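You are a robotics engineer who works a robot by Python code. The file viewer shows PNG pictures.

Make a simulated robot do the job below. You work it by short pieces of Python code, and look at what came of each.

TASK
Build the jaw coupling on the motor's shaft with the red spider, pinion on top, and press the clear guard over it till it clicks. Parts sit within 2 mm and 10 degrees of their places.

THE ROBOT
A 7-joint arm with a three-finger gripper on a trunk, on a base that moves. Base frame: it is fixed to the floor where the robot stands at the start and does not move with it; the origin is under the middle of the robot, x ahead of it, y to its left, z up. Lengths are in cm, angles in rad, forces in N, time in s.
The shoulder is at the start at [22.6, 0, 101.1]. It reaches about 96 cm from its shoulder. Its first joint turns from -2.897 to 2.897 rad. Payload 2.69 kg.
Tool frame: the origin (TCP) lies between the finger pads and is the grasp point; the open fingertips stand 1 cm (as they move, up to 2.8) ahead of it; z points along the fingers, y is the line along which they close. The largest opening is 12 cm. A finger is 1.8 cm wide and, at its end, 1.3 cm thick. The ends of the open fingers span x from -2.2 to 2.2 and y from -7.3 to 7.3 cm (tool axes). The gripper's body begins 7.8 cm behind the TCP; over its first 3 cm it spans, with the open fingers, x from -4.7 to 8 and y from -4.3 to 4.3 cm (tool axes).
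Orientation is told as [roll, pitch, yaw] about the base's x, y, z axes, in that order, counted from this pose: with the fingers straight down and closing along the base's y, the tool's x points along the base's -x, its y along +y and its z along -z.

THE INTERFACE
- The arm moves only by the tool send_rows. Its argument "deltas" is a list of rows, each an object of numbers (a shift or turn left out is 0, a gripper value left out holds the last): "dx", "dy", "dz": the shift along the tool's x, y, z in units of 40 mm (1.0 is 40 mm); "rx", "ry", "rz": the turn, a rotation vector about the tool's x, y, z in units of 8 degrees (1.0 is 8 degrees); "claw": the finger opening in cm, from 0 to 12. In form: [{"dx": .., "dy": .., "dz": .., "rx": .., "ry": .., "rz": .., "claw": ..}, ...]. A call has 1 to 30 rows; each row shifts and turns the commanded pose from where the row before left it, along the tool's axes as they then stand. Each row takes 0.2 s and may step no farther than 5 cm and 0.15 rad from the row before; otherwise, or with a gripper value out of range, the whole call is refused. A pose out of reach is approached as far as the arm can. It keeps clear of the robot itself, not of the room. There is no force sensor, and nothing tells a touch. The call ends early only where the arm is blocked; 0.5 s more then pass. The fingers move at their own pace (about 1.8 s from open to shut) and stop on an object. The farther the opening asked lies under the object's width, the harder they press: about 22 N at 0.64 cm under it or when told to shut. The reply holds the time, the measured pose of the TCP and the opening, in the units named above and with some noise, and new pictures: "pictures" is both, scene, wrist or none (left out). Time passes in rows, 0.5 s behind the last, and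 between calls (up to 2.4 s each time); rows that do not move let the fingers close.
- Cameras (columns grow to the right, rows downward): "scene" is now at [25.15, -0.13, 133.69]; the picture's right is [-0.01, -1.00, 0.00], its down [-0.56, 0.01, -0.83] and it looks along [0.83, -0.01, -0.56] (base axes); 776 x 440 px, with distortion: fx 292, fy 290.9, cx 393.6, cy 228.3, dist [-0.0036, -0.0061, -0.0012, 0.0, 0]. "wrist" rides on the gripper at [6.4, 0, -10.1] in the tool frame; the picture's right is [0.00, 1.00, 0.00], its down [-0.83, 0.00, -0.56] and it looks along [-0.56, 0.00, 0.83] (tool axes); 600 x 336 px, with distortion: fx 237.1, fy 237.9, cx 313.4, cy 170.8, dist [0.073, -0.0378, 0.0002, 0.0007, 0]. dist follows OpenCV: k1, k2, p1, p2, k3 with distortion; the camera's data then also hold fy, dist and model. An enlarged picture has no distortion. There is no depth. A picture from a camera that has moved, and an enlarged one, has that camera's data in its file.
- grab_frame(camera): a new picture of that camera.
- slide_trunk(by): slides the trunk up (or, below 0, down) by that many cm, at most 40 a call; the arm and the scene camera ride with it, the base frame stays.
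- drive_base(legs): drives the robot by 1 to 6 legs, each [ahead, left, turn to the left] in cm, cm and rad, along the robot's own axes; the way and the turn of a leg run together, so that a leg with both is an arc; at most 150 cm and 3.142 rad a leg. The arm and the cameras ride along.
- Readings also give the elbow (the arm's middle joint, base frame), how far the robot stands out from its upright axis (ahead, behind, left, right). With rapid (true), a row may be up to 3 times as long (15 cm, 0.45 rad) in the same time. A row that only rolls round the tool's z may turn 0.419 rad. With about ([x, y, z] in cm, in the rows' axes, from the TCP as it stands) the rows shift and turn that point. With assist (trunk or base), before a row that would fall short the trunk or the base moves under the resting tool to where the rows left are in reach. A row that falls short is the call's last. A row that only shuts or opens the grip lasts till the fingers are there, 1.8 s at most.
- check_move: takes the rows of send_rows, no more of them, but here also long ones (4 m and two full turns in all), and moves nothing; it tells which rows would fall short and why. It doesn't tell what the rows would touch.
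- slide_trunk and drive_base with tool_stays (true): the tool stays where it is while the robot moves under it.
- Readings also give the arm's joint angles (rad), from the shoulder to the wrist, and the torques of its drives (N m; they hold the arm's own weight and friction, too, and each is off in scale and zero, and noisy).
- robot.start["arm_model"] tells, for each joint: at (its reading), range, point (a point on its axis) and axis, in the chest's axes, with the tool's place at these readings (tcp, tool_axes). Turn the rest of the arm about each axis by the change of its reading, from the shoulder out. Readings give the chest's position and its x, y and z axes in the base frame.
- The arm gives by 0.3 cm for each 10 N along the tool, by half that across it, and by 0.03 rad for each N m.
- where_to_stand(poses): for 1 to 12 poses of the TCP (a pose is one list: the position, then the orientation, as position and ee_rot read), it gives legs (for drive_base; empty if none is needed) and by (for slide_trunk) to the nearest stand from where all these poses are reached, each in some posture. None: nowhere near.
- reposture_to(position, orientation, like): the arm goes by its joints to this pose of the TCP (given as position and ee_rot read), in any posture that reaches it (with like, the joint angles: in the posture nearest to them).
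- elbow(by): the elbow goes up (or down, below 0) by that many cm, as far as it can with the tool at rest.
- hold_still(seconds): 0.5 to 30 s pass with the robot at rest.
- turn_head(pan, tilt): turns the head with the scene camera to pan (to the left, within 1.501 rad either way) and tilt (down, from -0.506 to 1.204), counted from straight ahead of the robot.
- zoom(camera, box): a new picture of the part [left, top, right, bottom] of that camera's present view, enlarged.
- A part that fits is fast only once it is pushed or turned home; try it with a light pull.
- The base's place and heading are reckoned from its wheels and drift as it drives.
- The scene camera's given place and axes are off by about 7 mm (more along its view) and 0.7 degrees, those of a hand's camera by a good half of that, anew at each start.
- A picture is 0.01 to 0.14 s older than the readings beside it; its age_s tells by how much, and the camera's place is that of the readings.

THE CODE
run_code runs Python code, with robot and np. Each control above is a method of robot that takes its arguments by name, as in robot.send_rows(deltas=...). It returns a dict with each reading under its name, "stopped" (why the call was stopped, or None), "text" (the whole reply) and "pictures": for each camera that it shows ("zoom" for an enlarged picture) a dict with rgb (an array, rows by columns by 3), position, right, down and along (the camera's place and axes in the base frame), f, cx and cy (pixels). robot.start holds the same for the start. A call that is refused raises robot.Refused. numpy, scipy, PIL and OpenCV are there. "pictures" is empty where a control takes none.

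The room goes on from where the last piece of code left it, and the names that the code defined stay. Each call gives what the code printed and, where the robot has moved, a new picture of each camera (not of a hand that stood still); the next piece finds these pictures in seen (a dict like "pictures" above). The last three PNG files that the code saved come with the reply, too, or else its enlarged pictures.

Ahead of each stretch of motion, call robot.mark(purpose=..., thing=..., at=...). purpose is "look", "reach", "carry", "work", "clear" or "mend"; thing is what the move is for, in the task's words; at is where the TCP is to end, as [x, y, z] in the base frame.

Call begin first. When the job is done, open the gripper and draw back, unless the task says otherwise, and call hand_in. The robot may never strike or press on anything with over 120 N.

Request:
begin()

```text
The code runs in /workdir/runs/start0.
clock: 0.0
position: [42.95, -24.06, 117.03]
ee_rot: [0.001, -0.001, 0.001]
opening: 12.02
joint angles: [-0.321, 2.152, 0.836, 1.792, 0.756, 2.011, 1.248]
joint torques: [-0.55, 9.54, -5.39, -5.54, -0.07, -0.04, -0.06]
elbow: [50.65, 6.45, 122.77]
trunk travel left (down, up): [-58.8, 2.5]
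robot x, y, heading: [0.39, -0.43, 0.007]
stands out: [58.3, 30.6, 30.6, 32.2]
chest position: [12.62, -0.05, 101.14]
chest axes: [[1.0, 0.0, 0.0], [0.0, 1.0, 0.0], [0.0, 0.0, 1.0]]
head pan, tilt: [-0.014, 0.59]
at 0 s; pictures: scene, wrist
```

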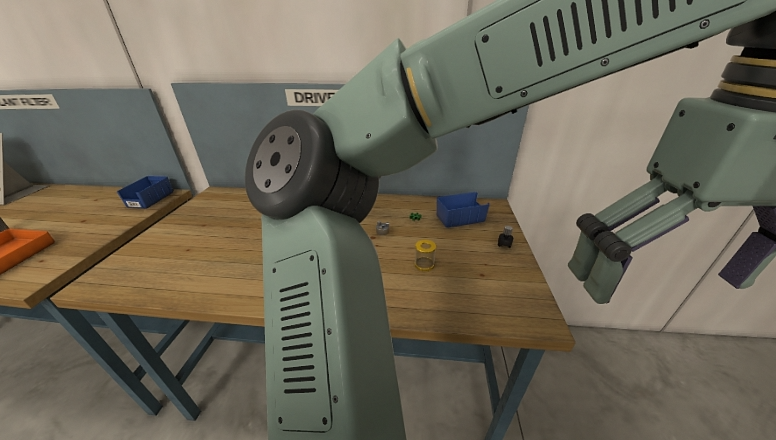

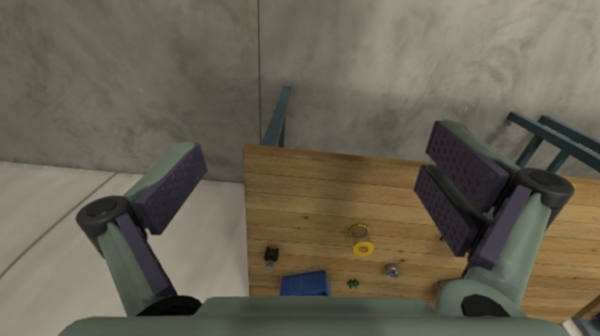

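```python
import json
print({k:(v if k!='pictures' else None) for k,v in robot.start.items()})
for k,p in robot.start['pictures'].items():
    print(k,{a:b for a,b in p.items() if a!='rgb'})
from PIL import Image
z=robot.zoom(camera='scene',box=[350,170,550,290])
print(z['text'])
Image.fromarray(z['pictures']['zoom']['rgb']).save('a.png')
z=robot.zoom(camera='wrist',box=[240,200,480,336])
print(z['text'])
Image.fromarray(z['pictures']['zoom']['rgb']).save('b.png')
```

```text
{'stopped': None, 'text': 'clock: 0.0\nposition: [42.95, -24.06, 117.03]\nee_rot: [0.001, -0.001, 0.001]\nopening: 12.02\njoint angles: [-0.321, 2.152, 0.836, 1.792, 0.756, 2.011, 1.248]\njoint torques: [-0.55, 9.54, -5.39, -5.54, -0.07, -0.04, -0.06]\nelbow: [50.65, 6.45, 122.77]\ntrunk travel left (down, up): [-58.8, 2.5]\nrobot x, y, heading: [0.39, -0.43, 0.007]\nstands out: [58.3, 30.6, 30.6, 32.2]\nchest position: [12.62, -0.05, 101.14]\nchest axes: [[1.0, 0.0, 0.0], [0.0, 1.0, 0.0], [0.0, 0.0, 1.0]]\nhead pan, tilt: [-0.014, 0.59]', 'clock': 0.0, 'position': [42.95, -24.06, 117.03], 'ee_rot': [0.001, -0.001, 0.001], 'opening': 12.02, 'joint angles': [-0.321, 2.152, 0.836, 1.792, 0.756, 2.011, 1.248], 'joint torques': [-0.55, 9.54, -5.39, -5.54, -0.07, -0.04, -0.06], 'elbow': [50.65, 6.45, 122.77], 'trunk travel left (down, up)': [-58.8, 2.5], 'robot x, y, heading': [0.39, -0.43, 0.007], 'stands out': [58.3, 30.6, 30.6, 32.2], 'chest position': [12.62, -0.05, 101.14], 'chest axes': [[1.0, 0.0, 0.0], [0.0, 1.0, 0.0], [0.0, 0.0, 1.0]], 'head pan, tilt': [-0.014, 0.59], 'pictures': None, 'arm_model': {'at': [-0.32027, 2.15129, 0.83601, 1.79315, 0.75538, 2.00992, 1.24721], 'range': [[-2.86234, 2.86234], [-1.15192, 2.16421], [-2.56563, 2.56563], [0.03491, 2.56563], [-2.86234, 2.86234], [-2.00713,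 2.00713], [-3.00197, 3.00197]], 'point': [[10.0, 0.0, 10.0], [10.0, 0.0, 0.0], [18.57, 2.84, 5.92], [38.17, 6.58, 21.72], [37.5, -3.03, 28.95], [30.46, -24.03, 39.37], [30.45, -24.04, 32.37]], 'axis': [[0.0, 0.0, -1.0], [0.3149, -0.9491, 0.0], [0.7937, 0.2633, 0.5484], [0.5973, -0.5081, -0.6205], [-0.2875, -0.8579, 0.4258], [0.9481, -0.3178, -0.0003], [-0.0005, -0.0006, -1.0]], 'slides': [False, False, False, False, False, False, False], 'tcp': [30.45, -24.05, 15.84], 'tool_axes': [[-1.0, -0.0001, 0.0005], [-0.0001, 1.0, -0.0006], [-0.0005, -0.0006, -1.0]]}}
scene {'position': array([ 2.5150e+01, -1.3000e-01,  1.3369e+02]), 'right': array([-0.0134, -0.9999,  0.    ]), 'down': array([-0.556 ,  0.0075, -0.8311]), 'along': array([ 0.8311, -0.0111, -0.5561]), 'f': 292.0, 'cx': 393.6, 'cy': 228.3, 'fy': 290.9, 'dist': array([-0.0036, -0.0061, -0.0012,  0.    ,  0.    ]), 'model': 'radial', 'age_s': 0.039}
wrist {'position': array([ 36.64, -24.07, 127.15]), 'right': array([-5.5e-03,  1.0e+00, -2.0e-04]), 'down': array([0.832 , 0.0046, 0.5547]), 'along': array([ 0.5547,  0.0029, -0.832 ]), 'f': 237.1, 'cx': 313.4, 'cy': 170.8, 'fy': 237.9, 'dist': array([ 0.073 , -0.0378,  0.0002,  0.0007,  0.    ]), 'model': 'radial', 'age_s': 0.033}
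3.67 times; it has an f, cx and cy of its own
2.52 times; it has an f, cx and cy of its own
at 0 s; pictures: a.png, b.png
```

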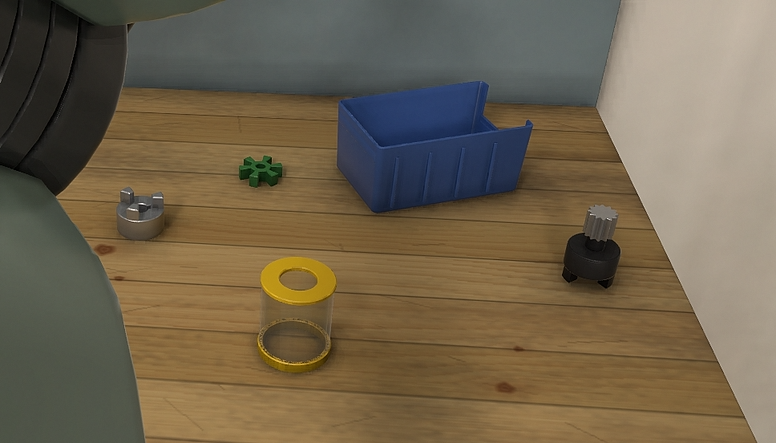

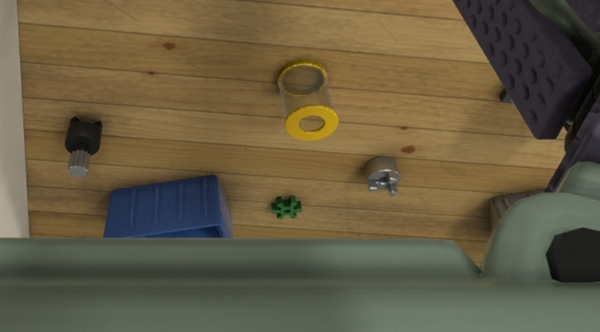

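```python
import cv2, numpy as np
from scipy.spatial.transform import Rotation as Rot
np.set_printoptions(precision=3,suppress=True,linewidth=150)
def Kof(p):
    return np.array([[p['f'],0,p['cx']],[0,p.get('fy',p['f']),p['cy']],[0,0,1.]])
def Dof(p):
    d=p.get('dist',None)
    return np.zeros(5) if d is None else np.array(d,float)
def Rof(p): return np.array([p['right'],p['down'],p['along']]).T
def ray(p,u,v):
    n=cv2.undistortPoints(np.array([[[u,v]]],float),Kof(p),Dof(p))[0,0]
    d=Rof(p)@np.array([n[0],n[1],1.]); return np.array(p['position'],float),d/np.linalg.norm(d)
def onz(p,u,v,z):
    o,d=ray(p,u,v); return o+d*(z-o[2])/d[2]
def proj(p,X):
    X=np.atleast_2d(np.array(X,float)); c=(X-np.array(p['position']))@Rof(p)
    return cv2.projectPoints(c,np.zeros(3),np.zeros(3),Kof(p),Dof(p))[0][:,0]
def tri(*rs):
    A=np.zeros((3,3));b=np.zeros(3)
    for o,d in rs:
        M=np.eye(3)-np.outer(d,d);A+=M;b+=M@o
    X=np.linalg.solve(A,b)
    return X,[np.linalg.norm(np.cross(X-o,d)) for o,d in rs]
def zoom(cam,box,name=None):
    z=robot.zoom(camera=cam,box=list(box))['pictures']['zoom']
    if name: Image.fromarray(z['rgb']).save(name)
    return z
za=zoom('scene',[350,170,550,290]); zb=zoom('wrist',[240,200,480,336])
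print({a:b for a,b in za.items() if a!='rgb'}, za['rgb'].shape)
for n,a,b in [('green',(261,168),(286,208)),('guardtop',(298,278),(312,123)),('guardbot',(294,345),(303,79)),('pinion top',(601,209),(78,170)),('hub',(141,206),(383,180)),('knot',(505,386),(169,46)),('knot2',(104,250),(408,149))]:
    print(n,tri(ray(za,*a),ray(zb,*b)))
s=robot.start['pictures']['scene'];w=robot.start['pictures']['wrist']
print(tri(ray(s,574,342),ray(w,245,147)))
z=zoom('scene',[0,60,388,280],'a.png')
z=zoom('wrist',[380,180,600,320],'b.png')
```

```text
{'position': array([ 25.15,  -0.13, 133.69]), 'right': array([-0.013, -1.   ,  0.   ]), 'down': array([-0.556,  0.007, -0.831]), 'along': array([ 0.831, -0.011, -0.556]), 'f': 1070.9, 'cx': 180.5, 'cy': 214.4, 'age_s': 0.039} (443, 776, 3)
green (array([117.587,  -9.488,  77.725]), [np.float64(0.2716718100119138), np.float64(0.2716718100119186)])
guardtop (array([ 90.977, -10.042,  83.943]), [np.float64(0.22689303477351666), np.float64(0.22689303477351166)])
guardbot (array([ 90.748, -10.064,  77.577]), [np.float64(0.3759472651393997), np.float64(0.37594726513940924)])
pinion top (array([100.799, -36.969,  83.384]), [np.float64(0.06665196834219919), np.float64(0.06665196834219564)])
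hub (array([108.636,   2.438,  79.135]), [np.float64(0.27627725231807454), np.float64(0.2762772523180672)])
knot (array([ 86.447, -26.025,  76.735]), [np.float64(0.22077899664202405), np.float64(0.22077899664203168)])
knot2 (array([105.272,   5.83 ,  76.649]), [np.float64(0.3618754110111939), np.float64(0.3618754110111912)])
(array([ 63.04 , -39.78 ,  78.029]), [np.float64(0.16958151311703834), np.float64(0.16958151311704553)])
at 0 s; pictures: a.png, b.png
```

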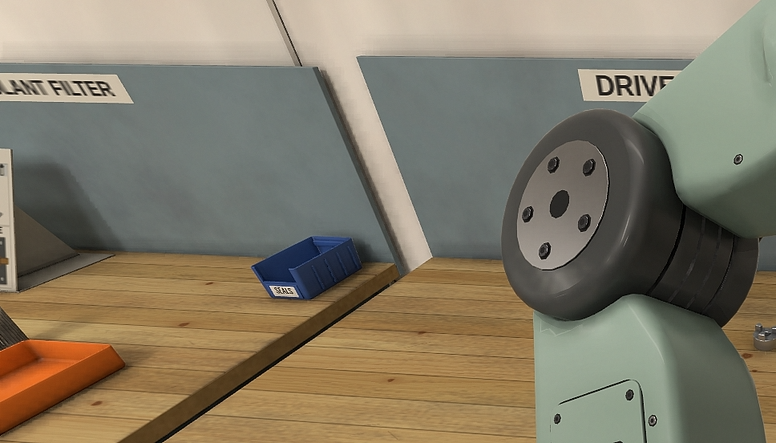

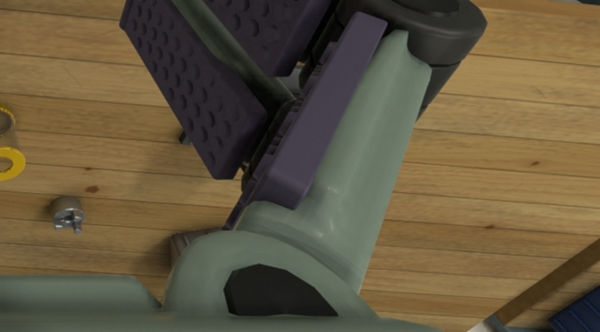

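```python
for n,uv in [('FR',(574,342)),('FL',(53,299)),('BR',(507,198)),('BL',(211,187)),('front mid',(420,330))]:
    print(n,onz(s,*uv,76.8))
AM=robot.start['arm_model']
q0=np.array(AM['at']);QR=np.array(AM['range']);PT=np.array(AM['point']);AX=np.array(AM['axis']);AX/=np.linalg.norm(AX,axis=1)[:,None]
def fk(q):
    R=np.eye(3);t=np.zeros(3);pts=[]
    for i in range(7):
        pts.append(R@PT[i]+t)
        Ri=Rot.from_rotvec(AX[i]*(q[i]-q0[i])).as_matrix()
        t=t+R@(PT[i]-Ri@PT[i]);R=R@Ri
    return R@np.array(AM['tcp'])+t,R@np.array(AM['tool_axes']).T,np.array(pts)
R0=np.diag([-1.,1,-1])
def Rtool(rpy): return Rot.from_euler('xyz',rpy).as_matrix()@R0
def rpy_of(R): return Rot.from_matrix(R@R0).as_euler('xyz')
print(fk(q0))
print(robot.where_to_stand(poses=[[108.6,2.4,79,0,0,0],[91,-10,82,0,0,0],[100.8,-37,82,0,0,0],[95,15,95,0,0,0]]))
z=zoom('scene',[380,260,660,440],'a.png')
z=zoom('scene',[440,60,640,300],'b.png')
```

```text
FR [ 64.07  -40.642  76.8  ]
FL [77.92  87.785 76.8  ]
BR [132.198 -48.63   76.8  ]
BL [144.357  79.636  76.8  ]
front mid [67.8   -6.778 76.8  ]
(array([ 30.45, -24.05,  15.84]), array([[-1.   , -0.   , -0.001],
       [-0.   ,  1.   , -0.001],
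       [ 0.001, -0.001, -1.   ]]), array([[ 10.  ,   0.  ,  10.  ],
       [ 10.  ,   0.  ,   0.  ],
       [ 18.57,   2.84,   5.92],
       [ 38.17,   6.58,  21.72],
       [ 37.5 ,  -3.03,  28.95],
       [ 30.46, -24.03,  39.37],
       [ 30.45, -24.04,  32.37]]))
{'stopped': None, 'text': 'legs: [[30.0, -7.5, 0.0]]\nby: 0.0', 'legs': [[30.0, -7.5, 0.0]], 'by': 0.0, 'pictures': {}}
at 0 s; pictures: scene, wrist, a.png, b.png
```

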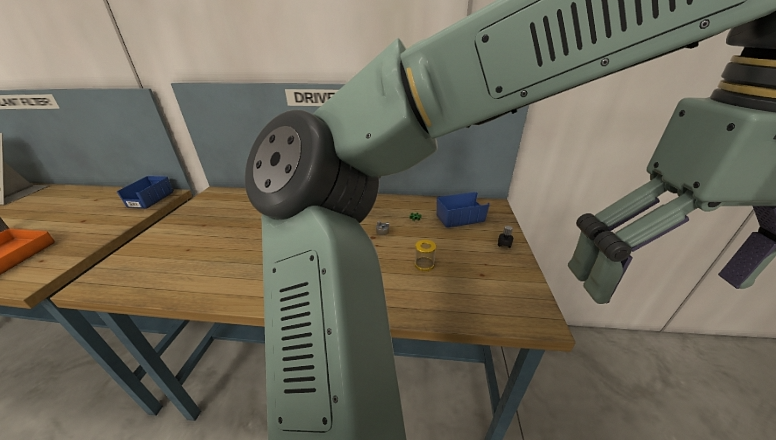

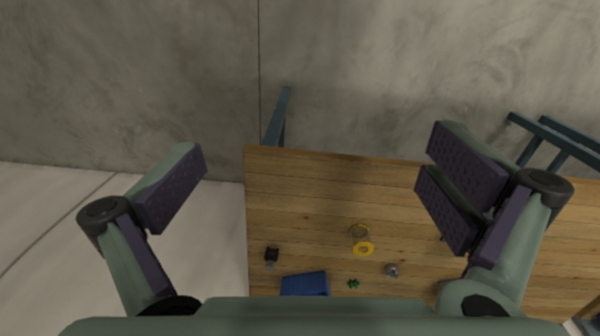

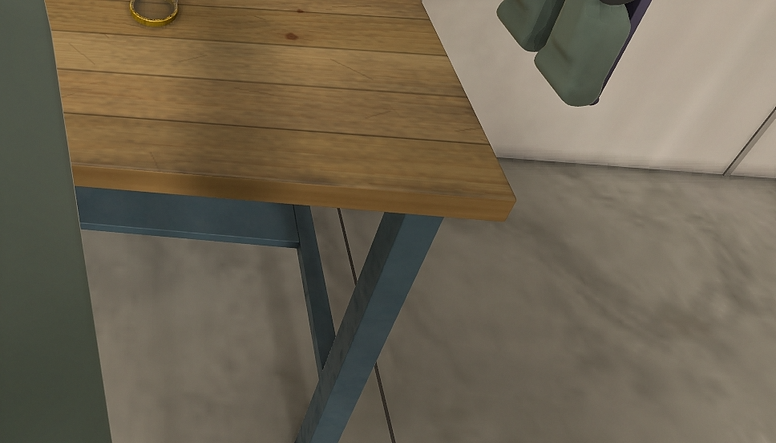

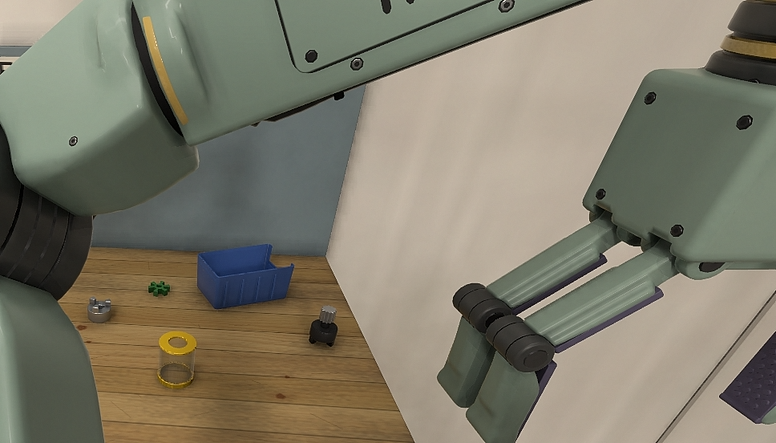

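```python
for n,uv in [('dark',(442,238)),('brown',(437,285)),('grey',(485,207))]:
    print(n,onz(w,*uv,76.8),onz(w,*uv,85))
z=zoom('wrist',[425,180,525,260],'a.png')
z=zoom('wrist',[410,255,510,320],'b.png')
z=zoom('scene',[345,195,445,255],'c.png')
```

```text
dark [94.615 15.579 76.8  ] [85.173  9.122 85.   ]
brown [119.315  20.953  76.8  ] [105.85   13.621  85.   ]
grey [81.867 23.371 76.8  ] [74.502 15.645 85.   ]
at 0 s; pictures: a.png, b.png, c.png
```

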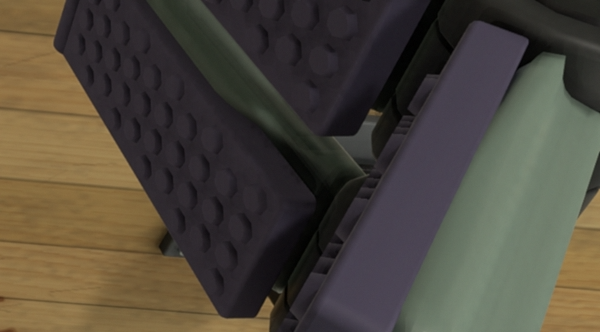

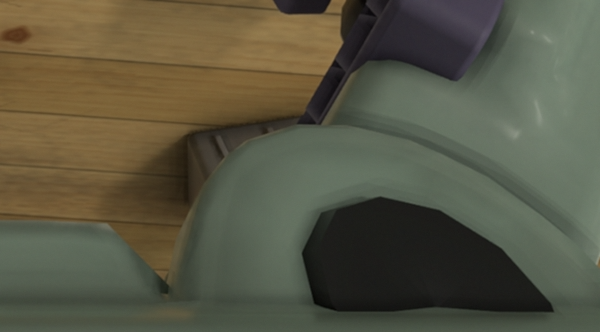

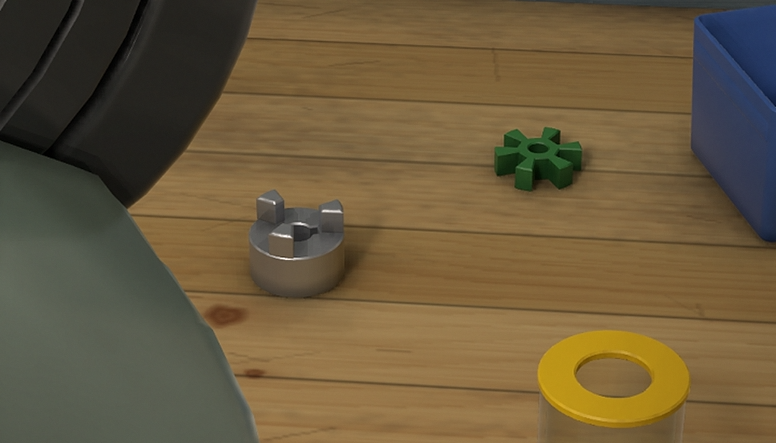

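```python
robot.mark(purpose='reach',thing='silver coupling hub',at=[74.5,-28,117])
r=robot.drive_base(legs=[[31.5,-4,0]])
print(r['text'])
```

```text
clock: 2.4
position: [74.42, -28.05, 117.0]
ee_rot: [0.001, -0.001, 0.001]
opening: 12.02
joint angles: [-0.321, 2.152, 0.836, 1.792, 0.756, 2.011, 1.248]
joint torques: [-0.76, 9.32, -5.16, -5.42, -0.12, -0.08, -0.03]
elbow: [82.09, 2.66, 122.5]
trunk travel left (down, up): [-58.8, 2.5]
robot x, y, heading: [31.35, -4.04, -0.002]
stands out: [58.3, 30.6, 30.6, 32.2]
chest position: [43.93, -4.02, 101.09]
chest axes: [[1.0, 0.0007, -0.0004], [-0.0007, 1.0, 0.0], [0.0004, 0.0, 1.0]]
head pan, tilt: [-0.014, 0.59]
at 2 s; pictures: scene, wrist
```

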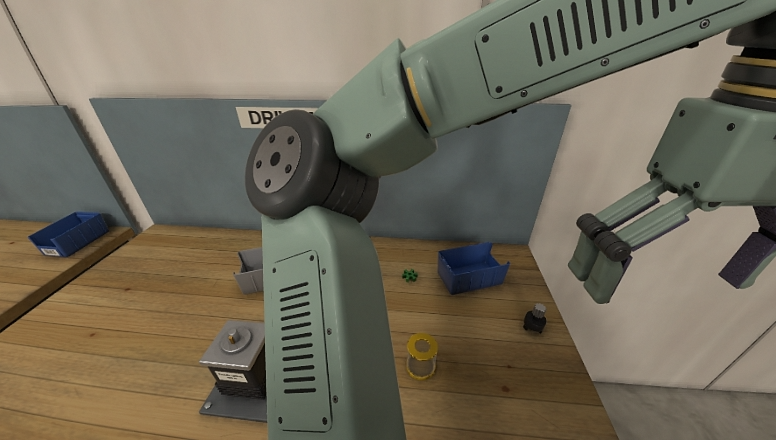

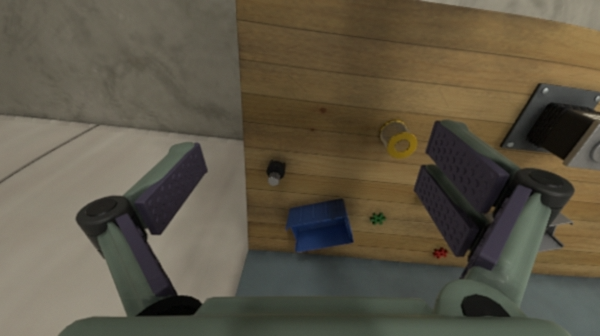

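```python
s1=seen['scene'];w1=seen['wrist']
zm1=zoom('scene',[170,305,300,430],'a.png')
zm1b=zoom('scene',[190,312,280,372],'b.png')
zr1=zoom('wrist',[360,195,470,275],'c.png')
print(onz(w1,440,253,77.5),onz(w1,377,218,77.5),onz(s1,410,274,77.5))
```

```text
[132.087  12.206  77.5  ] [117.255  -9.712  77.5  ] [117.265  -9.48   77.5  ]
at 2 s; pictures: a.png, b.png, c.png
```

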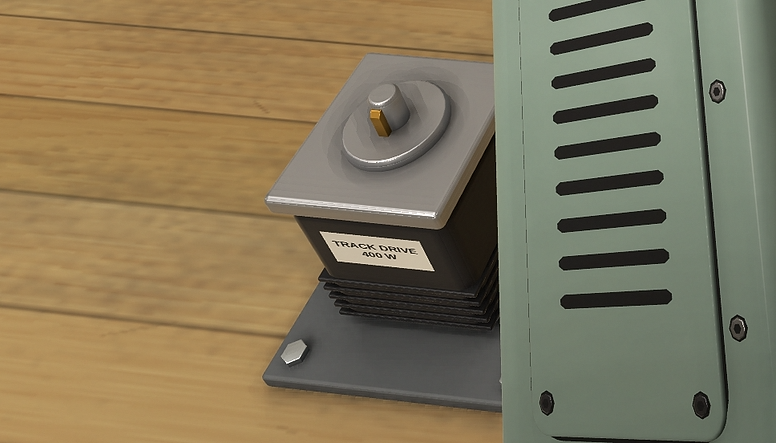

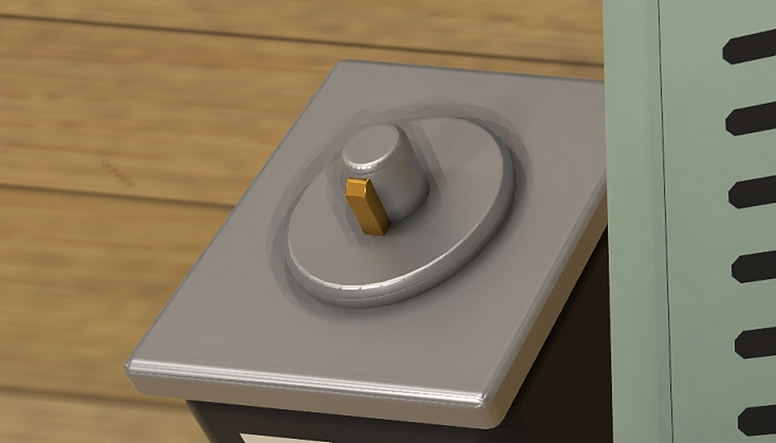

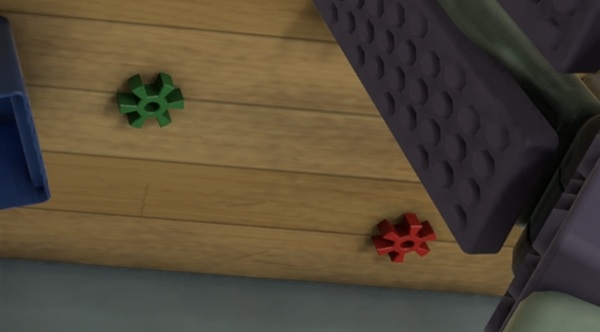

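```python
zm1w=zoom('wrist',[480,70,600,180],'a.png')
zg1=zoom('scene',[380,328,470,385],'b.png')
zp1=zoom('scene',[495,295,575,341],'c.png')
print(zm1b['f'],zg1['f'],zp1['f'])
for tilt in [0,-0.2,-0.35]:
    print(tilt,robot.where_to_stand(poses=[[108.6,2.4,79,0,0,1.57],[91,-10,82,0,0,0],[100.8,-37,82,0,0,0],[88,20,100,0,0,0],[132,12.2,78,0,tilt,0]])['text'])
```

```text
2108.1 2239.7 2765.9
0 legs: [[22.5, 15.0, 0.0]]
by: -10.0
-0.2 legs: [[15.0, 15.0, 0.0]]
by: 0.0
-0.35 legs: [[15.0, 15.0, 0.0]]
by: 0.0
at 2 s; pictures: scene, wrist, a.png, b.png, c.png
```

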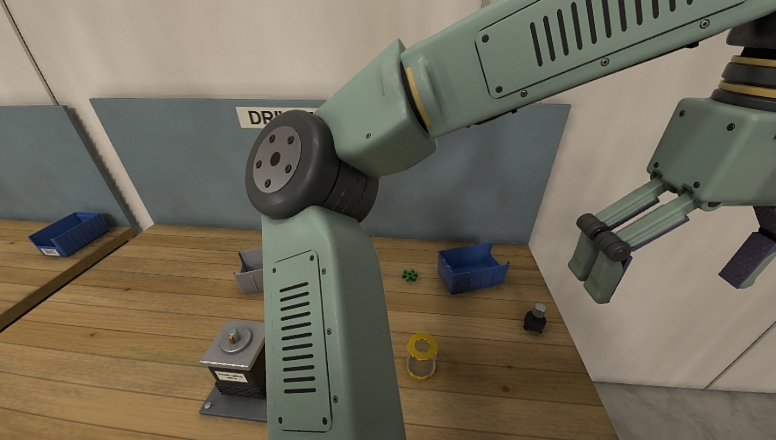

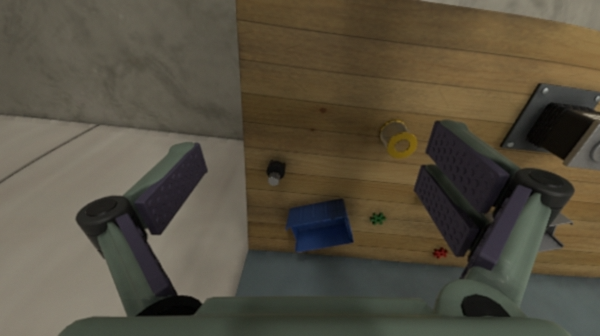

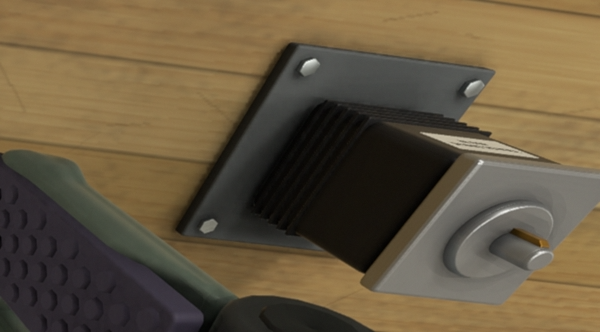

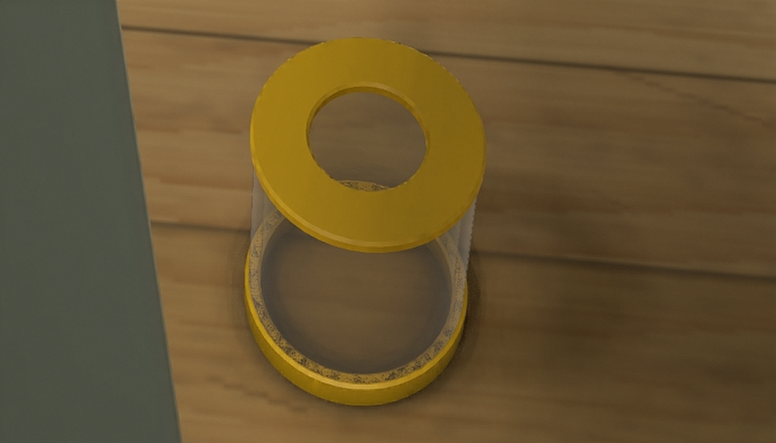

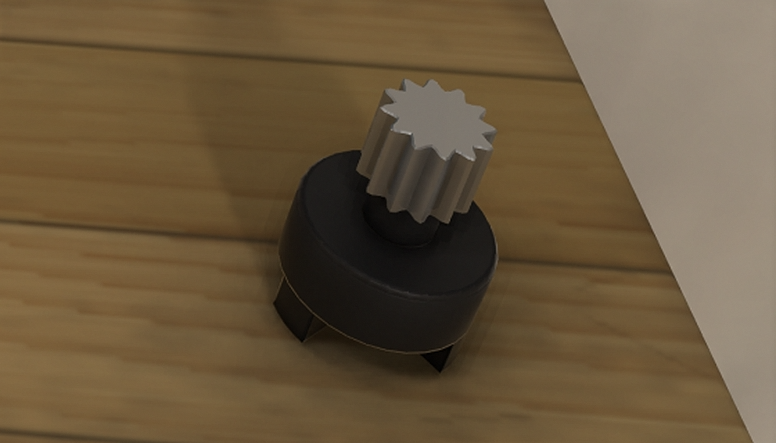

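```python
print('shaft top',tri(ray(zm1b,371,146),ray(zm1w,540,260)))
print('key top',tri(ray(zm1b,358,187),ray(zm1w,545,243)))
print('key bot',tri(ray(zm1b,375,235),ray(zm1w,514,229)))
print('corner FR',tri(ray(zm1b,486,402),ray(zm1w,478,161)))
print('bolt FL',tri(ray(zm1,293,351),ray(zm1w,474,88)))
zc=tri(ray(zm1b,486,402),ray(zm1w,478,161))[0][2]
for uv in [(486,402),(128,366),(342,62)]: print(onz(zm1b,*uv,zc))
def ik(p,R,qi,chest,wq=1e-3):
    from scipy.optimize import least_squares
    def f(q):
        t,Rq,_=fk(q)
        return np.r_[t+chest-p,30*Rot.from_matrix(Rq@R.T).as_rotvec(),wq*(q-qi)]
    sol=least_squares(f,np.clip(qi,QR[:,0]+1e-3,QR[:,1]-1e-3),bounds=(QR[:,0],QR[:,1]))
    return sol.x,np.linalg.norm(sol.fun[:6])
chest=np.array(r['chest position'])
for ch in [chest,chest+[4,8,0],chest+[8,8,0],chest+[12,8,0]]:
  for tilt in [0,-0.2,-0.35,-0.5]:
    q,e=ik(np.array([132,12.2,78.5]),Rtool([0,tilt,0.2]),np.array([-0.3,1.8,0.8,0.8,-0.5,1.2,0]),ch)
    print(ch,tilt,q,round(e,2))
```

```text
shaft top (array([87.983, 22.667, 91.981]), [np.float64(0.1915711909501895), np.float64(0.19157119095018865)])
key top (array([87.112, 22.677, 91.651]), [np.float64(0.18157340655910498), np.float64(0.18157340655906049)])
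key bot (array([87.177, 22.88 , 89.813]), [np.float64(0.22064038306609873), np.float64(0.2206403830661116)])
corner FR (array([83.354, 18.923, 89.21 ]), [np.float64(0.20311900801743607), np.float64(0.203119008017444)])
bolt FL (array([82.808, 29.292, 77.923]), [np.float64(0.20076173955388205), np.float64(0.20076173955387205)])
[83.123 18.821 89.21 ]
[84.076 27.192 89.21 ]
[92.375 26.206 89.21 ]
[ 43.93  -4.02 101.09] 0 [-0.331  1.583  1.587  0.258  1.572  1.46   3.002] 5.86
[ 43.93  -4.02 101.09] -0.2 [-0.337  1.579  1.604  0.268  1.572  1.328  3.002] 2.2
[ 43.93  -4.02 101.09] -0.35 [-0.411  1.68   2.077  0.471  1.143  1.106  2.919] 0.0
[ 43.93  -4.02 101.09] -0.5 [-0.613  1.412  1.283  0.852 -1.061 -1.218 -0.424] 0.0
[ 47.93   3.98 101.09] 0 [-0.206  1.563  1.364  0.195  1.778  1.568  2.957] 1.71
[ 47.93   3.98 101.09] -0.2 [-0.429  1.738  2.014  0.721  1.209  1.234  2.702] 0.0
[ 47.93   3.98 101.09] -0.35 [-0.547  1.8    2.027  1.006  1.331  1.036  2.512] 0.0
[ 47.93   3.98 101.09] -0.5 [-0.696  1.577  1.634  1.205 -1.25  -1.144 -0.794] 0.0
[ 51.93   3.98 101.09] 0 [-0.41   1.719  1.989  0.642  1.145  1.448  2.767] 0.0
[ 51.93   3.98 101.09] -0.2 [-0.619  1.713  1.807  1.047  1.445  1.277  2.521] 0.0
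[ 51.93   3.98 101.09] -0.35 [-0.708  1.742  1.827  1.251  1.57   1.126  2.367] 0.0
[ 51.93   3.98 101.09] -0.5 [-0.806  1.575  1.626  1.413 -1.2   -1.182 -0.893] 0.0
[ 55.93   3.98 101.09] 0 [-0.586  1.785  1.948  0.999  1.181  1.382  2.606] 0.0
[ 55.93   3.98 101.09] -0.2 [-0.722  1.811  1.891  1.283  1.377  1.19   2.417] 0.0
[ 55.93   3.98 101.09] -0.35 [-0.744  1.947  2.047  1.452  1.39   0.933  2.278] 0.0
[ 55.93   3.98 101.09] -0.5 [-0.905  1.5    1.55   1.594 -1.102 -1.283 -0.941] 0.0
at 2 s; pictures: none, as the robot has not moved
```

```python
from scipy.interpolate import PchipInterpolator, CubicSpline
from scipy.spatial.transform import Slerp
ST={'r':r}
CMD={'p':np.array(r['position'],float),'R':Rtool(r['ee_rot']),'claw':12.0}
LOG=[]
def plan(wps,vmax=4.0,wmax=0.125,nmin=2,ease=True):
    """wps: list of (pos, R, claw or None); smooth path from the commanded pose"""
    P=[CMD['p']]+[np.array(w[0],float) for w in wps]
    Rs=[CMD['R']]+[w[1] for w in wps]
    C=[CMD['claw']]
    for w in wps: C.append(C[-1] if (len(w)<3 or w[2] is None) else w[2])
    L=[0]
    for i in range(1,len(P)):
        L.append(L[-1]+max(np.linalg.norm(P[i]-P[i-1])/vmax,Rot.from_matrix(Rs[i]@Rs[i-1].T).magnitude()/wmax,1e-3))
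    L=np.array(L)
    fp=PchipInterpolator(L,np.array(P)) if len(P)>2 else (lambda t:P[0]+(P[1]-P[0])*t/L[-1])
    fr=Slerp(L,Rot.from_matrix(np.array(Rs)))
    n=max(nmin,int(np.ceil(L[-1]))+(2 if ease and L[-1]>1.5 else 0))
    while True:
        v=np.ones(n)
        if ease and n>=5: v[0]=v[-1]=0.35; v[1]=v[-2]=0.75
        t=np.cumsum(v)/v.sum()*L[-1]; t[-1]=L[-1]
        p,R=CMD['p'].copy(),CMD['R'].copy(); rows=[];ok=True
        for tt in t:
            tt=min(tt,L[-1]); pn=np.array(fp(tt)); Rn=fr(tt).as_matrix()
            d=R.T@(pn-p); rv=Rot.from_matrix(R.T@Rn).as_rotvec()
            if np.linalg.norm(d)>4.9 or np.linalg.norm(rv)>0.147: ok=False
            rv=np.degrees(rv)/8; d=d/4
            row=dict(dx=float(d[0]),dy=float(d[1]),dz=float(d[2]),rx=float(rv[0]),ry=float(rv[1]),rz=float(rv[2]))
            seg=min(np.searchsorted(L,tt-1e-9),len(L)-1)
            if C[seg]!=C[max(seg-1,0)] : row['claw']=float(C[seg])
            rows.append(row); p,R=pn,Rn
        if ok: break
        n+=1
    return rows,(p,R,C[-1])
def show(r):
    print('t',r['clock'],'pos',r['position'],'rot',r['ee_rot'],'open',r['opening'],'stopped',r['stopped'])
    print('  cmd',CMD['p'],rpy_of(CMD['R']),'q',r['joint angles'],'elbow',r['elbow'],'chest',r['chest position'])
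    print('  tau',r['joint torques'])
def go(wps,pictures=None,**k):
    rows,end=plan(wps,**k)
    kw={} if pictures is None else {'pictures':pictures}
    r=robot.send_rows(deltas=rows,**kw)
    CMD['p'],CMD['R'],CMD['claw']=end; ST['r']=r; LOG.append(r); show(r)
    if r['stopped'] or 'short' in r['text']: print(r['text'])
    return r
def check(wps,**k):
    rows,end=plan(wps,**k); print(len(rows),robot.check_move(deltas=rows)['text'])
def Y(deg,pitch=0,roll=0): return Rtool(np.radians([roll,pitch,deg]))
# hub from the first stand
zh=za
c0=tri(ray(za,141,206),ray(zb,383,180))[0]
for n,uv in [('jaw',(127,191)),('jaw',(157,196)),('jaw',(133,208))]: print(n,onz(za,*uv,80.0))
check([([108.5,2.3,93],Y(88),7.0)])
```

```text
jaw [109.379   3.731  80.   ]
jaw [108.481   0.932  80.   ]
jaw [106.495   3.105  80.   ]
15 every row is in reach
at 2 s; pictures: scene, wrist
```

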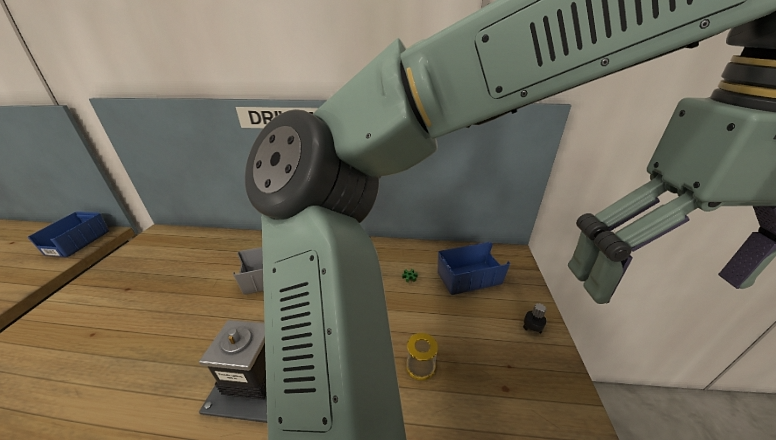

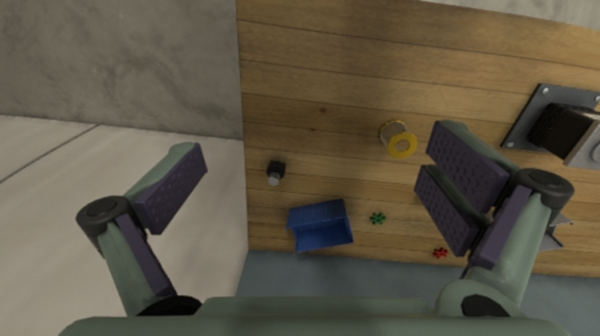

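```python
robot.mark(purpose='reach',thing='silver coupling hub',at=[108.3,2.4,78.5])
r=go([([108.3,2.4,91],Y(100),7.0)])
```

```text
t 6.1 pos [108.37, 2.29, 90.78] rot [0.004, 0.005, 1.745] open 7.0 stopped None
  cmd [108.3   2.4  91. ] [0.    0.    1.745] q [-0.913, 1.792, 1.459, 1.548, 1.344, 1.684, 0.737] elbow [78.38, 21.6, 109.38] chest [43.96, -4.03, 101.1]
  tau [-0.96, 18.22, -8.76, -1.5, -0.03, -0.16, -0.07]
at 6 s; pictures: scene, wrist
```

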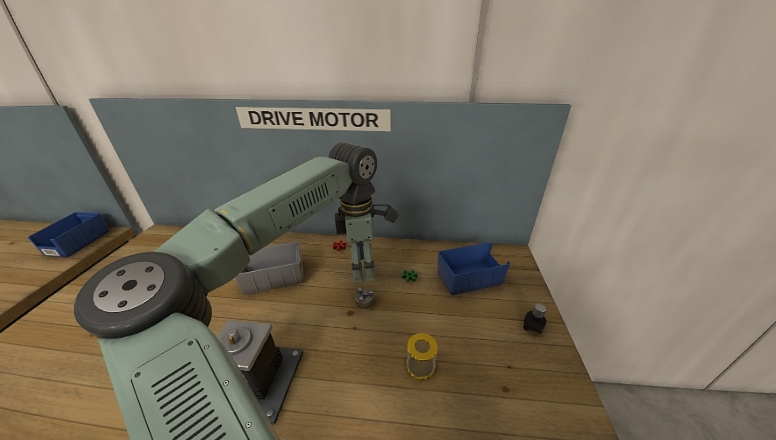

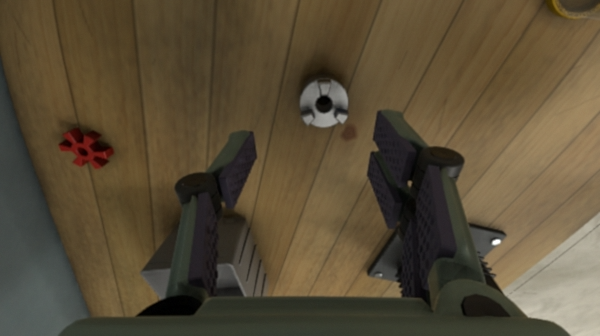

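```python
def snap(cam,box,name=None):
    z=zoom(cam,box,name); z['tcp']=np.array(ST['r']['position'],float); z['Rt']=Rtool(ST['r']['ee_rot']); z['open']=ST['r']['opening']; return z
def center_box(cam,u,v,mag=6):
    W,H=(776,440) if cam=='scene' else (600,336)
    w,h=W/mag,H/mag
    l=min(max(u-w/2,0),W-w); t=min(max(v-h/2,0),H-h)
    return [int(round(l)),int(round(t)),int(round(l+w)),int(round(t+h))]
w2=seen['wrist'];s2=seen['scene']
h2w=snap('wrist',center_box('wrist',324,103,5),'a.png')
h2s=snap('scene',center_box('scene',364,278,6),'b.png')
sp2w=snap('wrist',center_box('wrist',86,148,5),'c.png')
print({a:b for a,b in h2w.items() if a!='rgb'})
print({a:b for a,b in w2.items() if a!='rgb'})
```

```text
{'position': array([109.72,  -3.92, 100.88]), 'right': array([-0.984, -0.178,  0.003]), 'down': array([-0.147,  0.821,  0.552]), 'along': array([-0.101,  0.543, -0.834]), 'f': 1178.1, 'cx': 248.3, 'cy': 498.0, 'age_s': 0.052, 'tcp': array([108.37,   2.29,  90.78]), 'Rt': array([[ 0.173, -0.985, -0.003],
       [-0.985, -0.173, -0.006],
       [ 0.005,  0.004, -1.   ]]), 'open': 7.0}
{'position': array([109.72,  -3.92, 100.88]), 'right': array([-0.984, -0.178,  0.003]), 'down': array([-0.147,  0.821,  0.552]), 'along': array([-0.101,  0.543, -0.834]), 'f': 237.1, 'cx': 313.4, 'cy': 170.8, 'fy': 237.9, 'dist': array([ 0.073, -0.038,  0.   ,  0.001,  0.   ]), 'model': 'radial', 'age_s': 0.052}
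at 6 s; pictures: a.png, b.png, c.png
```

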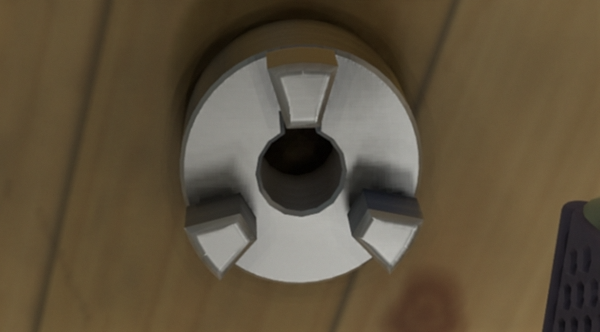

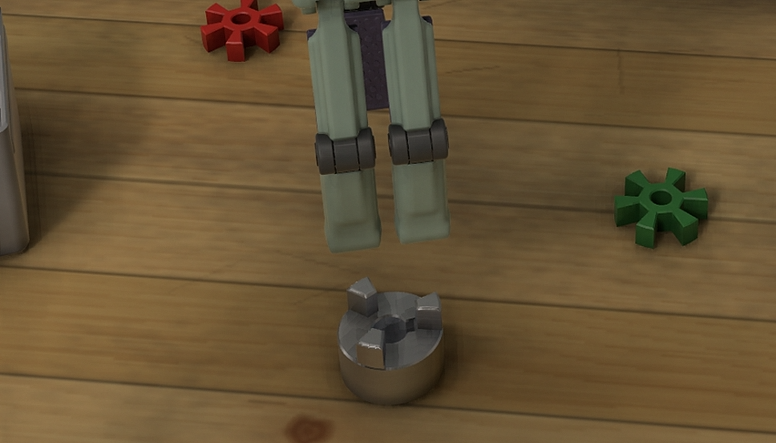

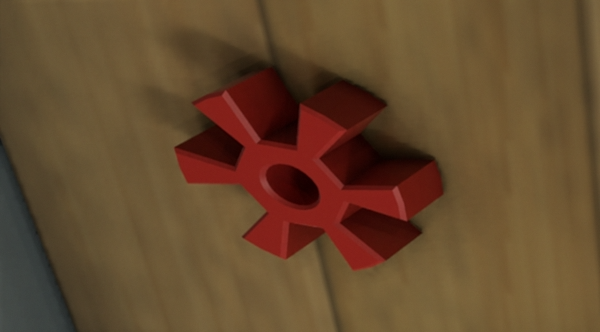

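```python
f2l=snap('wrist',[160,120,340,221],'a.png')
f2r=snap('wrist',[310,100,520,218],'b.png')
f2s=snap('scene',center_box('scene',364,235,5),'c.png')
for z in (f2l,f2r,f2s): print(z['f'],z['cx'],z['cy'],z['rgb'].shape)
print(w2['right'],Rof(w2).T@Rtool(r['ee_rot']))
```

```text
785.0 504.5 166.9 (332, 600, 3)
672.5 21.5 198.7 (332, 600, 3)
1451.2 535.4 187.3 (443, 776, 3)
[-0.984 -0.178  0.003] [[ 0.005  1.     0.001]
 [-0.831  0.004 -0.556]
 [-0.556  0.002  0.831]]
at 6 s; pictures: a.png, b.png, c.png
```

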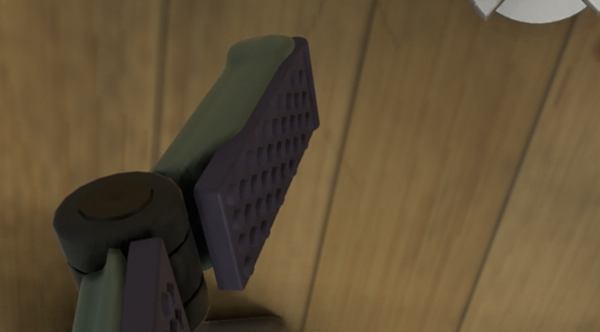

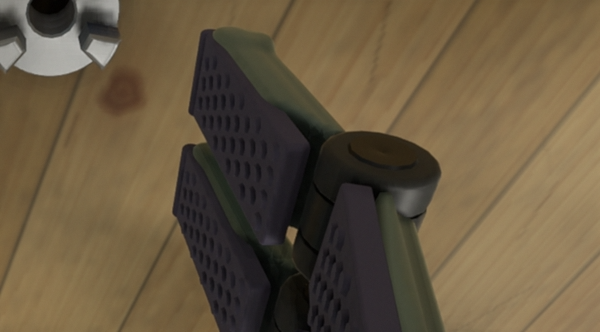

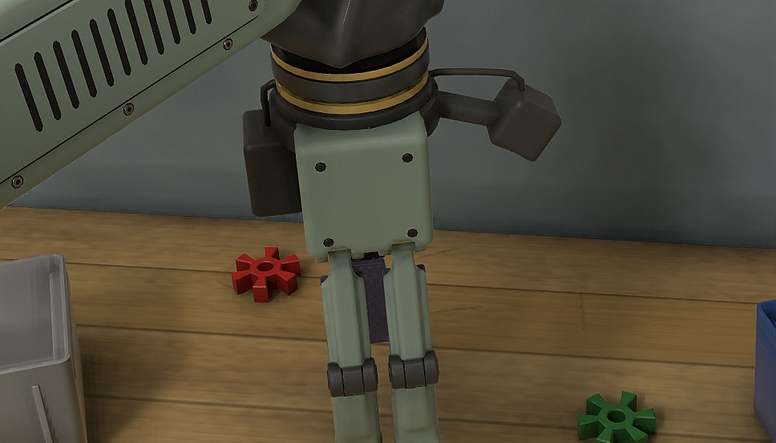

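```python
def tool_ray(z,u,v):
    o,d=ray(z,u,v); return z['Rt'].T@(o-z['tcp']), z['Rt'].T@d
for z,y,uvs in [(f2l,-3.5,[(305,38),(319,125),(219,193),(243,289)]),(f2r,3.5,[(203,31),(190,112),(183,147),(173,214),(280,152),(262,244)])]:
    for uv in uvs:
        o,d=tool_ray(z,*uv); print(uv,o+d*(y-o[1])/d[1])
print(o)
print('bore',tri(ray(h2w,301,172),ray(h2s,391,326)))
print('jawA',tri(ray(h2w,304,96),ray(h2s,429,301)))
print('jawB',tri(ray(h2w,221,246),ray(h2s,362,287)))
print('jawC',tri(ray(h2w,389,241),ray(h2s,371,337)))
print('spider',tri(ray(sp2w,290,186),ray(h2s,242,18)),tri(ray(sp2w,290,186),ray(zr1,406,244)),tri(ray(f2s,265,266),ray(zr1,406,244)))
print('knot',tri(ray(f2r,122,92),ray(h2s,307,430)))
print('green',tri(ray(zr1,152,107),ray(h2s,662,197)))
print('tips',[ (lambda o,d:o+d*((108.37-4.3)-o[0])/d[0])(*ray(h2s,*uv)) for uv in [(328,249),(381,245),(399,241),(451,236)]])
```

```text
(305, 38) [ 0.94  -3.5    1.902]
(319, 125) [-0.773 -3.5    1.974]
(219, 193) [ 1.085 -3.5   -2.691]
(243, 289) [-0.424 -3.5   -2.672]
(203, 31) [1.629 3.5   3.254]
(190, 112) [-0.207  3.5    3.261]
(183, 147) [-1.151  3.5    3.378]
(173, 214) [-2.987  3.5    3.326]
(280, 152) [ 1.62  3.5  -1.69]
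(262, 244) [ 0.097  3.5   -1.867]
[  6.4    -0.213 -10.069]
bore (array([107.459,   2.571,  79.605]), [np.float64(0.13626756262647371), np.float64(0.13626756262647896)])
jawA (array([107.789,   0.959,  80.696]), [np.float64(0.13516180150619467), np.float64(0.13516180150619655)])
jawB (array([108.707,   3.818,  80.641]), [np.float64(0.14404210934404163), np.float64(0.1440421093440335)])
jawC (array([105.782,   3.178,  80.761]), [np.float64(0.11572657990261524), np.float64(0.11572657990261667)])
spider (array([130.55 ,  12.124,  78.686]), [np.float64(0.3040349153192475), np.float64(0.30403491531925464)]) (array([129.426,  10.914,  80.174]), [np.float64(0.34449179304022637), np.float64(0.3444917930402241)]) (array([132.203,  12.431,  77.516]), [np.float64(0.34504346183973805), np.float64(0.34504346183974804)])
knot (array([103.973,   5.835,  77.33 ]), [np.float64(0.1025848437570882), np.float64(0.10258484375707765)])
green (array([117.426,  -9.477,  77.824]), [np.float64(0.29103555133125136), np.float64(0.29103555133124215)])
tips [array([104.07 ,   4.143,  87.297]), array([104.07 ,   2.143,  87.479]), array([104.07 ,   1.457,  87.676]), array([104.07 ,  -0.498,  87.908])]
at 6 s; pictures: none, as the robot has not moved
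```

```python
for i in range(6):
    g=robot.grab_frame(camera='wrist')
    p=g['pictures']['wrist']
    print({k:v for k,v in g.items() if k not in('pictures','text')},p['position'],p['right'],p['along'])
print(g['text'])
print(seen['wrist']['position'],r['pictures'].keys())
print(w1['position'],w1['right'],w1['down'],w1['along'])
```

```text
{'stopped': None, 'taken': ''} [109.72  -3.92 100.88] [-0.984 -0.178  0.003] [-0.101  0.543 -0.834]
{'stopped': None, 'taken': ''} [109.72  -3.92 100.88] [-0.984 -0.178  0.003] [-0.101  0.543 -0.834]
{'stopped': None, 'taken': ''} [109.72  -3.92 100.88] [-0.984 -0.178  0.003] [-0.101  0.543 -0.834]
{'stopped': None, 'taken': ''} [109.72  -3.92 100.88] [-0.984 -0.178  0.003] [-0.101  0.543 -0.834]
{'stopped': None, 'taken': ''} [109.72  -3.92 100.88] [-0.984 -0.178  0.003] [-0.101  0.543 -0.834]
{'stopped': None, 'taken': ''} [109.72  -3.92 100.88] [-0.984 -0.178  0.003] [-0.101  0.543 -0.834]
taken
[109.72  -3.92 100.88] dict_keys([])
[ 67.95 -28.09 127.18] [-0.005  1.    -0.003] [0.832 0.005 0.555] [ 0.555  0.    -0.832]
at 6 s; pictures: none, as the robot has not moved
```

```python
from scipy.optimize import least_squares
def nrm(p,u,v): return cv2.undistortPoints(np.array([[[u,v]]],float),Kof(p),Dof(p))[0,0]
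def orth(R):
    U,_,V=np.linalg.svd(R); return U@V
# nominal mount from the readings
ms=[(robot.start,w),(dict(position=[74.42,-28.05,117.0],ee_rot=[0.001,-0.001,0.001]),w1),(r,w2)]
Mt=np.mean([Rtool(a['ee_rot']).T@(b['position']-np.array(a['position'])) for a,b in ms],0)
MR=orth(np.mean([Rtool(a['ee_rot']).T@Rof(b) for a,b in ms],0))
Mt=np.array([6.4,0,-10.1])
print(Mt,MR)
STN={}
def station(name,rd,wp=None,sp=None,base=0):
    p=np.array(rd['position'],float);R=Rtool(rd['ee_rot'])
    if wp is not None:
        R2=orth(Rof(wp))@MR.T; R=orth(R+R2); p=0.5*(p+wp['position']-R@Mt)
    STN[name]=dict(p=p,R=R,base=base,sp=None if sp is None else (np.array(sp['position'],float),orth(Rof(sp))))
station('0',robot.start,w,s,base='A'); station('1',ms[1][0],w1,s1,base='B'); station('2',r,w2,s2,base='B')
OBS=[]
def ob(name,stn,cam,pic,u,v,px=2.0): OBS.append((name,stn,cam,nrm(pic,u,v),px/pic['f']))
for n,a,b in [('green',(261,168),(286,208)),('guardtop',(298,278),(312,123)),('pintop',(601,209),(78,170)),('knotA',(505,386),(169,46)),('knot',(104,250),(408,149))]:
    ob(n,'0','s',za,*a); ob(n,'0','w',zb,*b)
ob('green','1','w',zr1,152,107);ob('green','2','s',h2s,662,197)
ob('spider','1','w',zr1,406,244);ob('spider','2','w',sp2w,290,186);ob('spider','2','s',h2s,242,18);ob('spider','2','s',f2s,265,266)
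ob('knot','2','w',f2r,122,92);ob('knot','2','s',h2s,307,430,3)
ob('knotA','1','w',w1,322.5,110.5,0.8);ob('knotA','1','s',s1,505.5,389,0.8)
ob('guardtop','1','s',zg1,367,135,3);ob('guardtop','1','w',w1,402.5,146,0.8)
ob('pintop','1','s',zp1,438,118,3);ob('pintop','1','w',w1,273,181,0.8)
for n,a,b in [('bore',(301,172),(391,326)),('jawA',(304,96),(429,301)),('jawB',(221,246),(362,287)),('jawC',(389,241),(371,337))]:
    ob(n,'2','w',h2w,*a);ob(n,'2','s',h2s,*b)
ob('shaft','1','s',zm1b,371,146);ob('shaft','1','w',zm1w,540,260)
ob('keytop','1','s',zm1b,358,187);ob('keytop','1','w',zm1w,545,243)
ob('boltFL','1','s',zm1,293,351);ob('boltFL','1','w',zm1w,474,88)
ob('boltFR','1','w',zm1w,309,67);ob('boltBR','1','w',zm1w,209,226)
b2w=snap('wrist',[360,205,520,295],'a.png'); b2s=snap('scene',[200,310,400,424],'b.png')
```

```text
[  6.4   0.  -10.1] [[ 0.004 -0.832 -0.555]
 [ 1.     0.005  0.001]
 [ 0.002 -0.555  0.832]]
at 6 s; pictures: a.png, b.png
```

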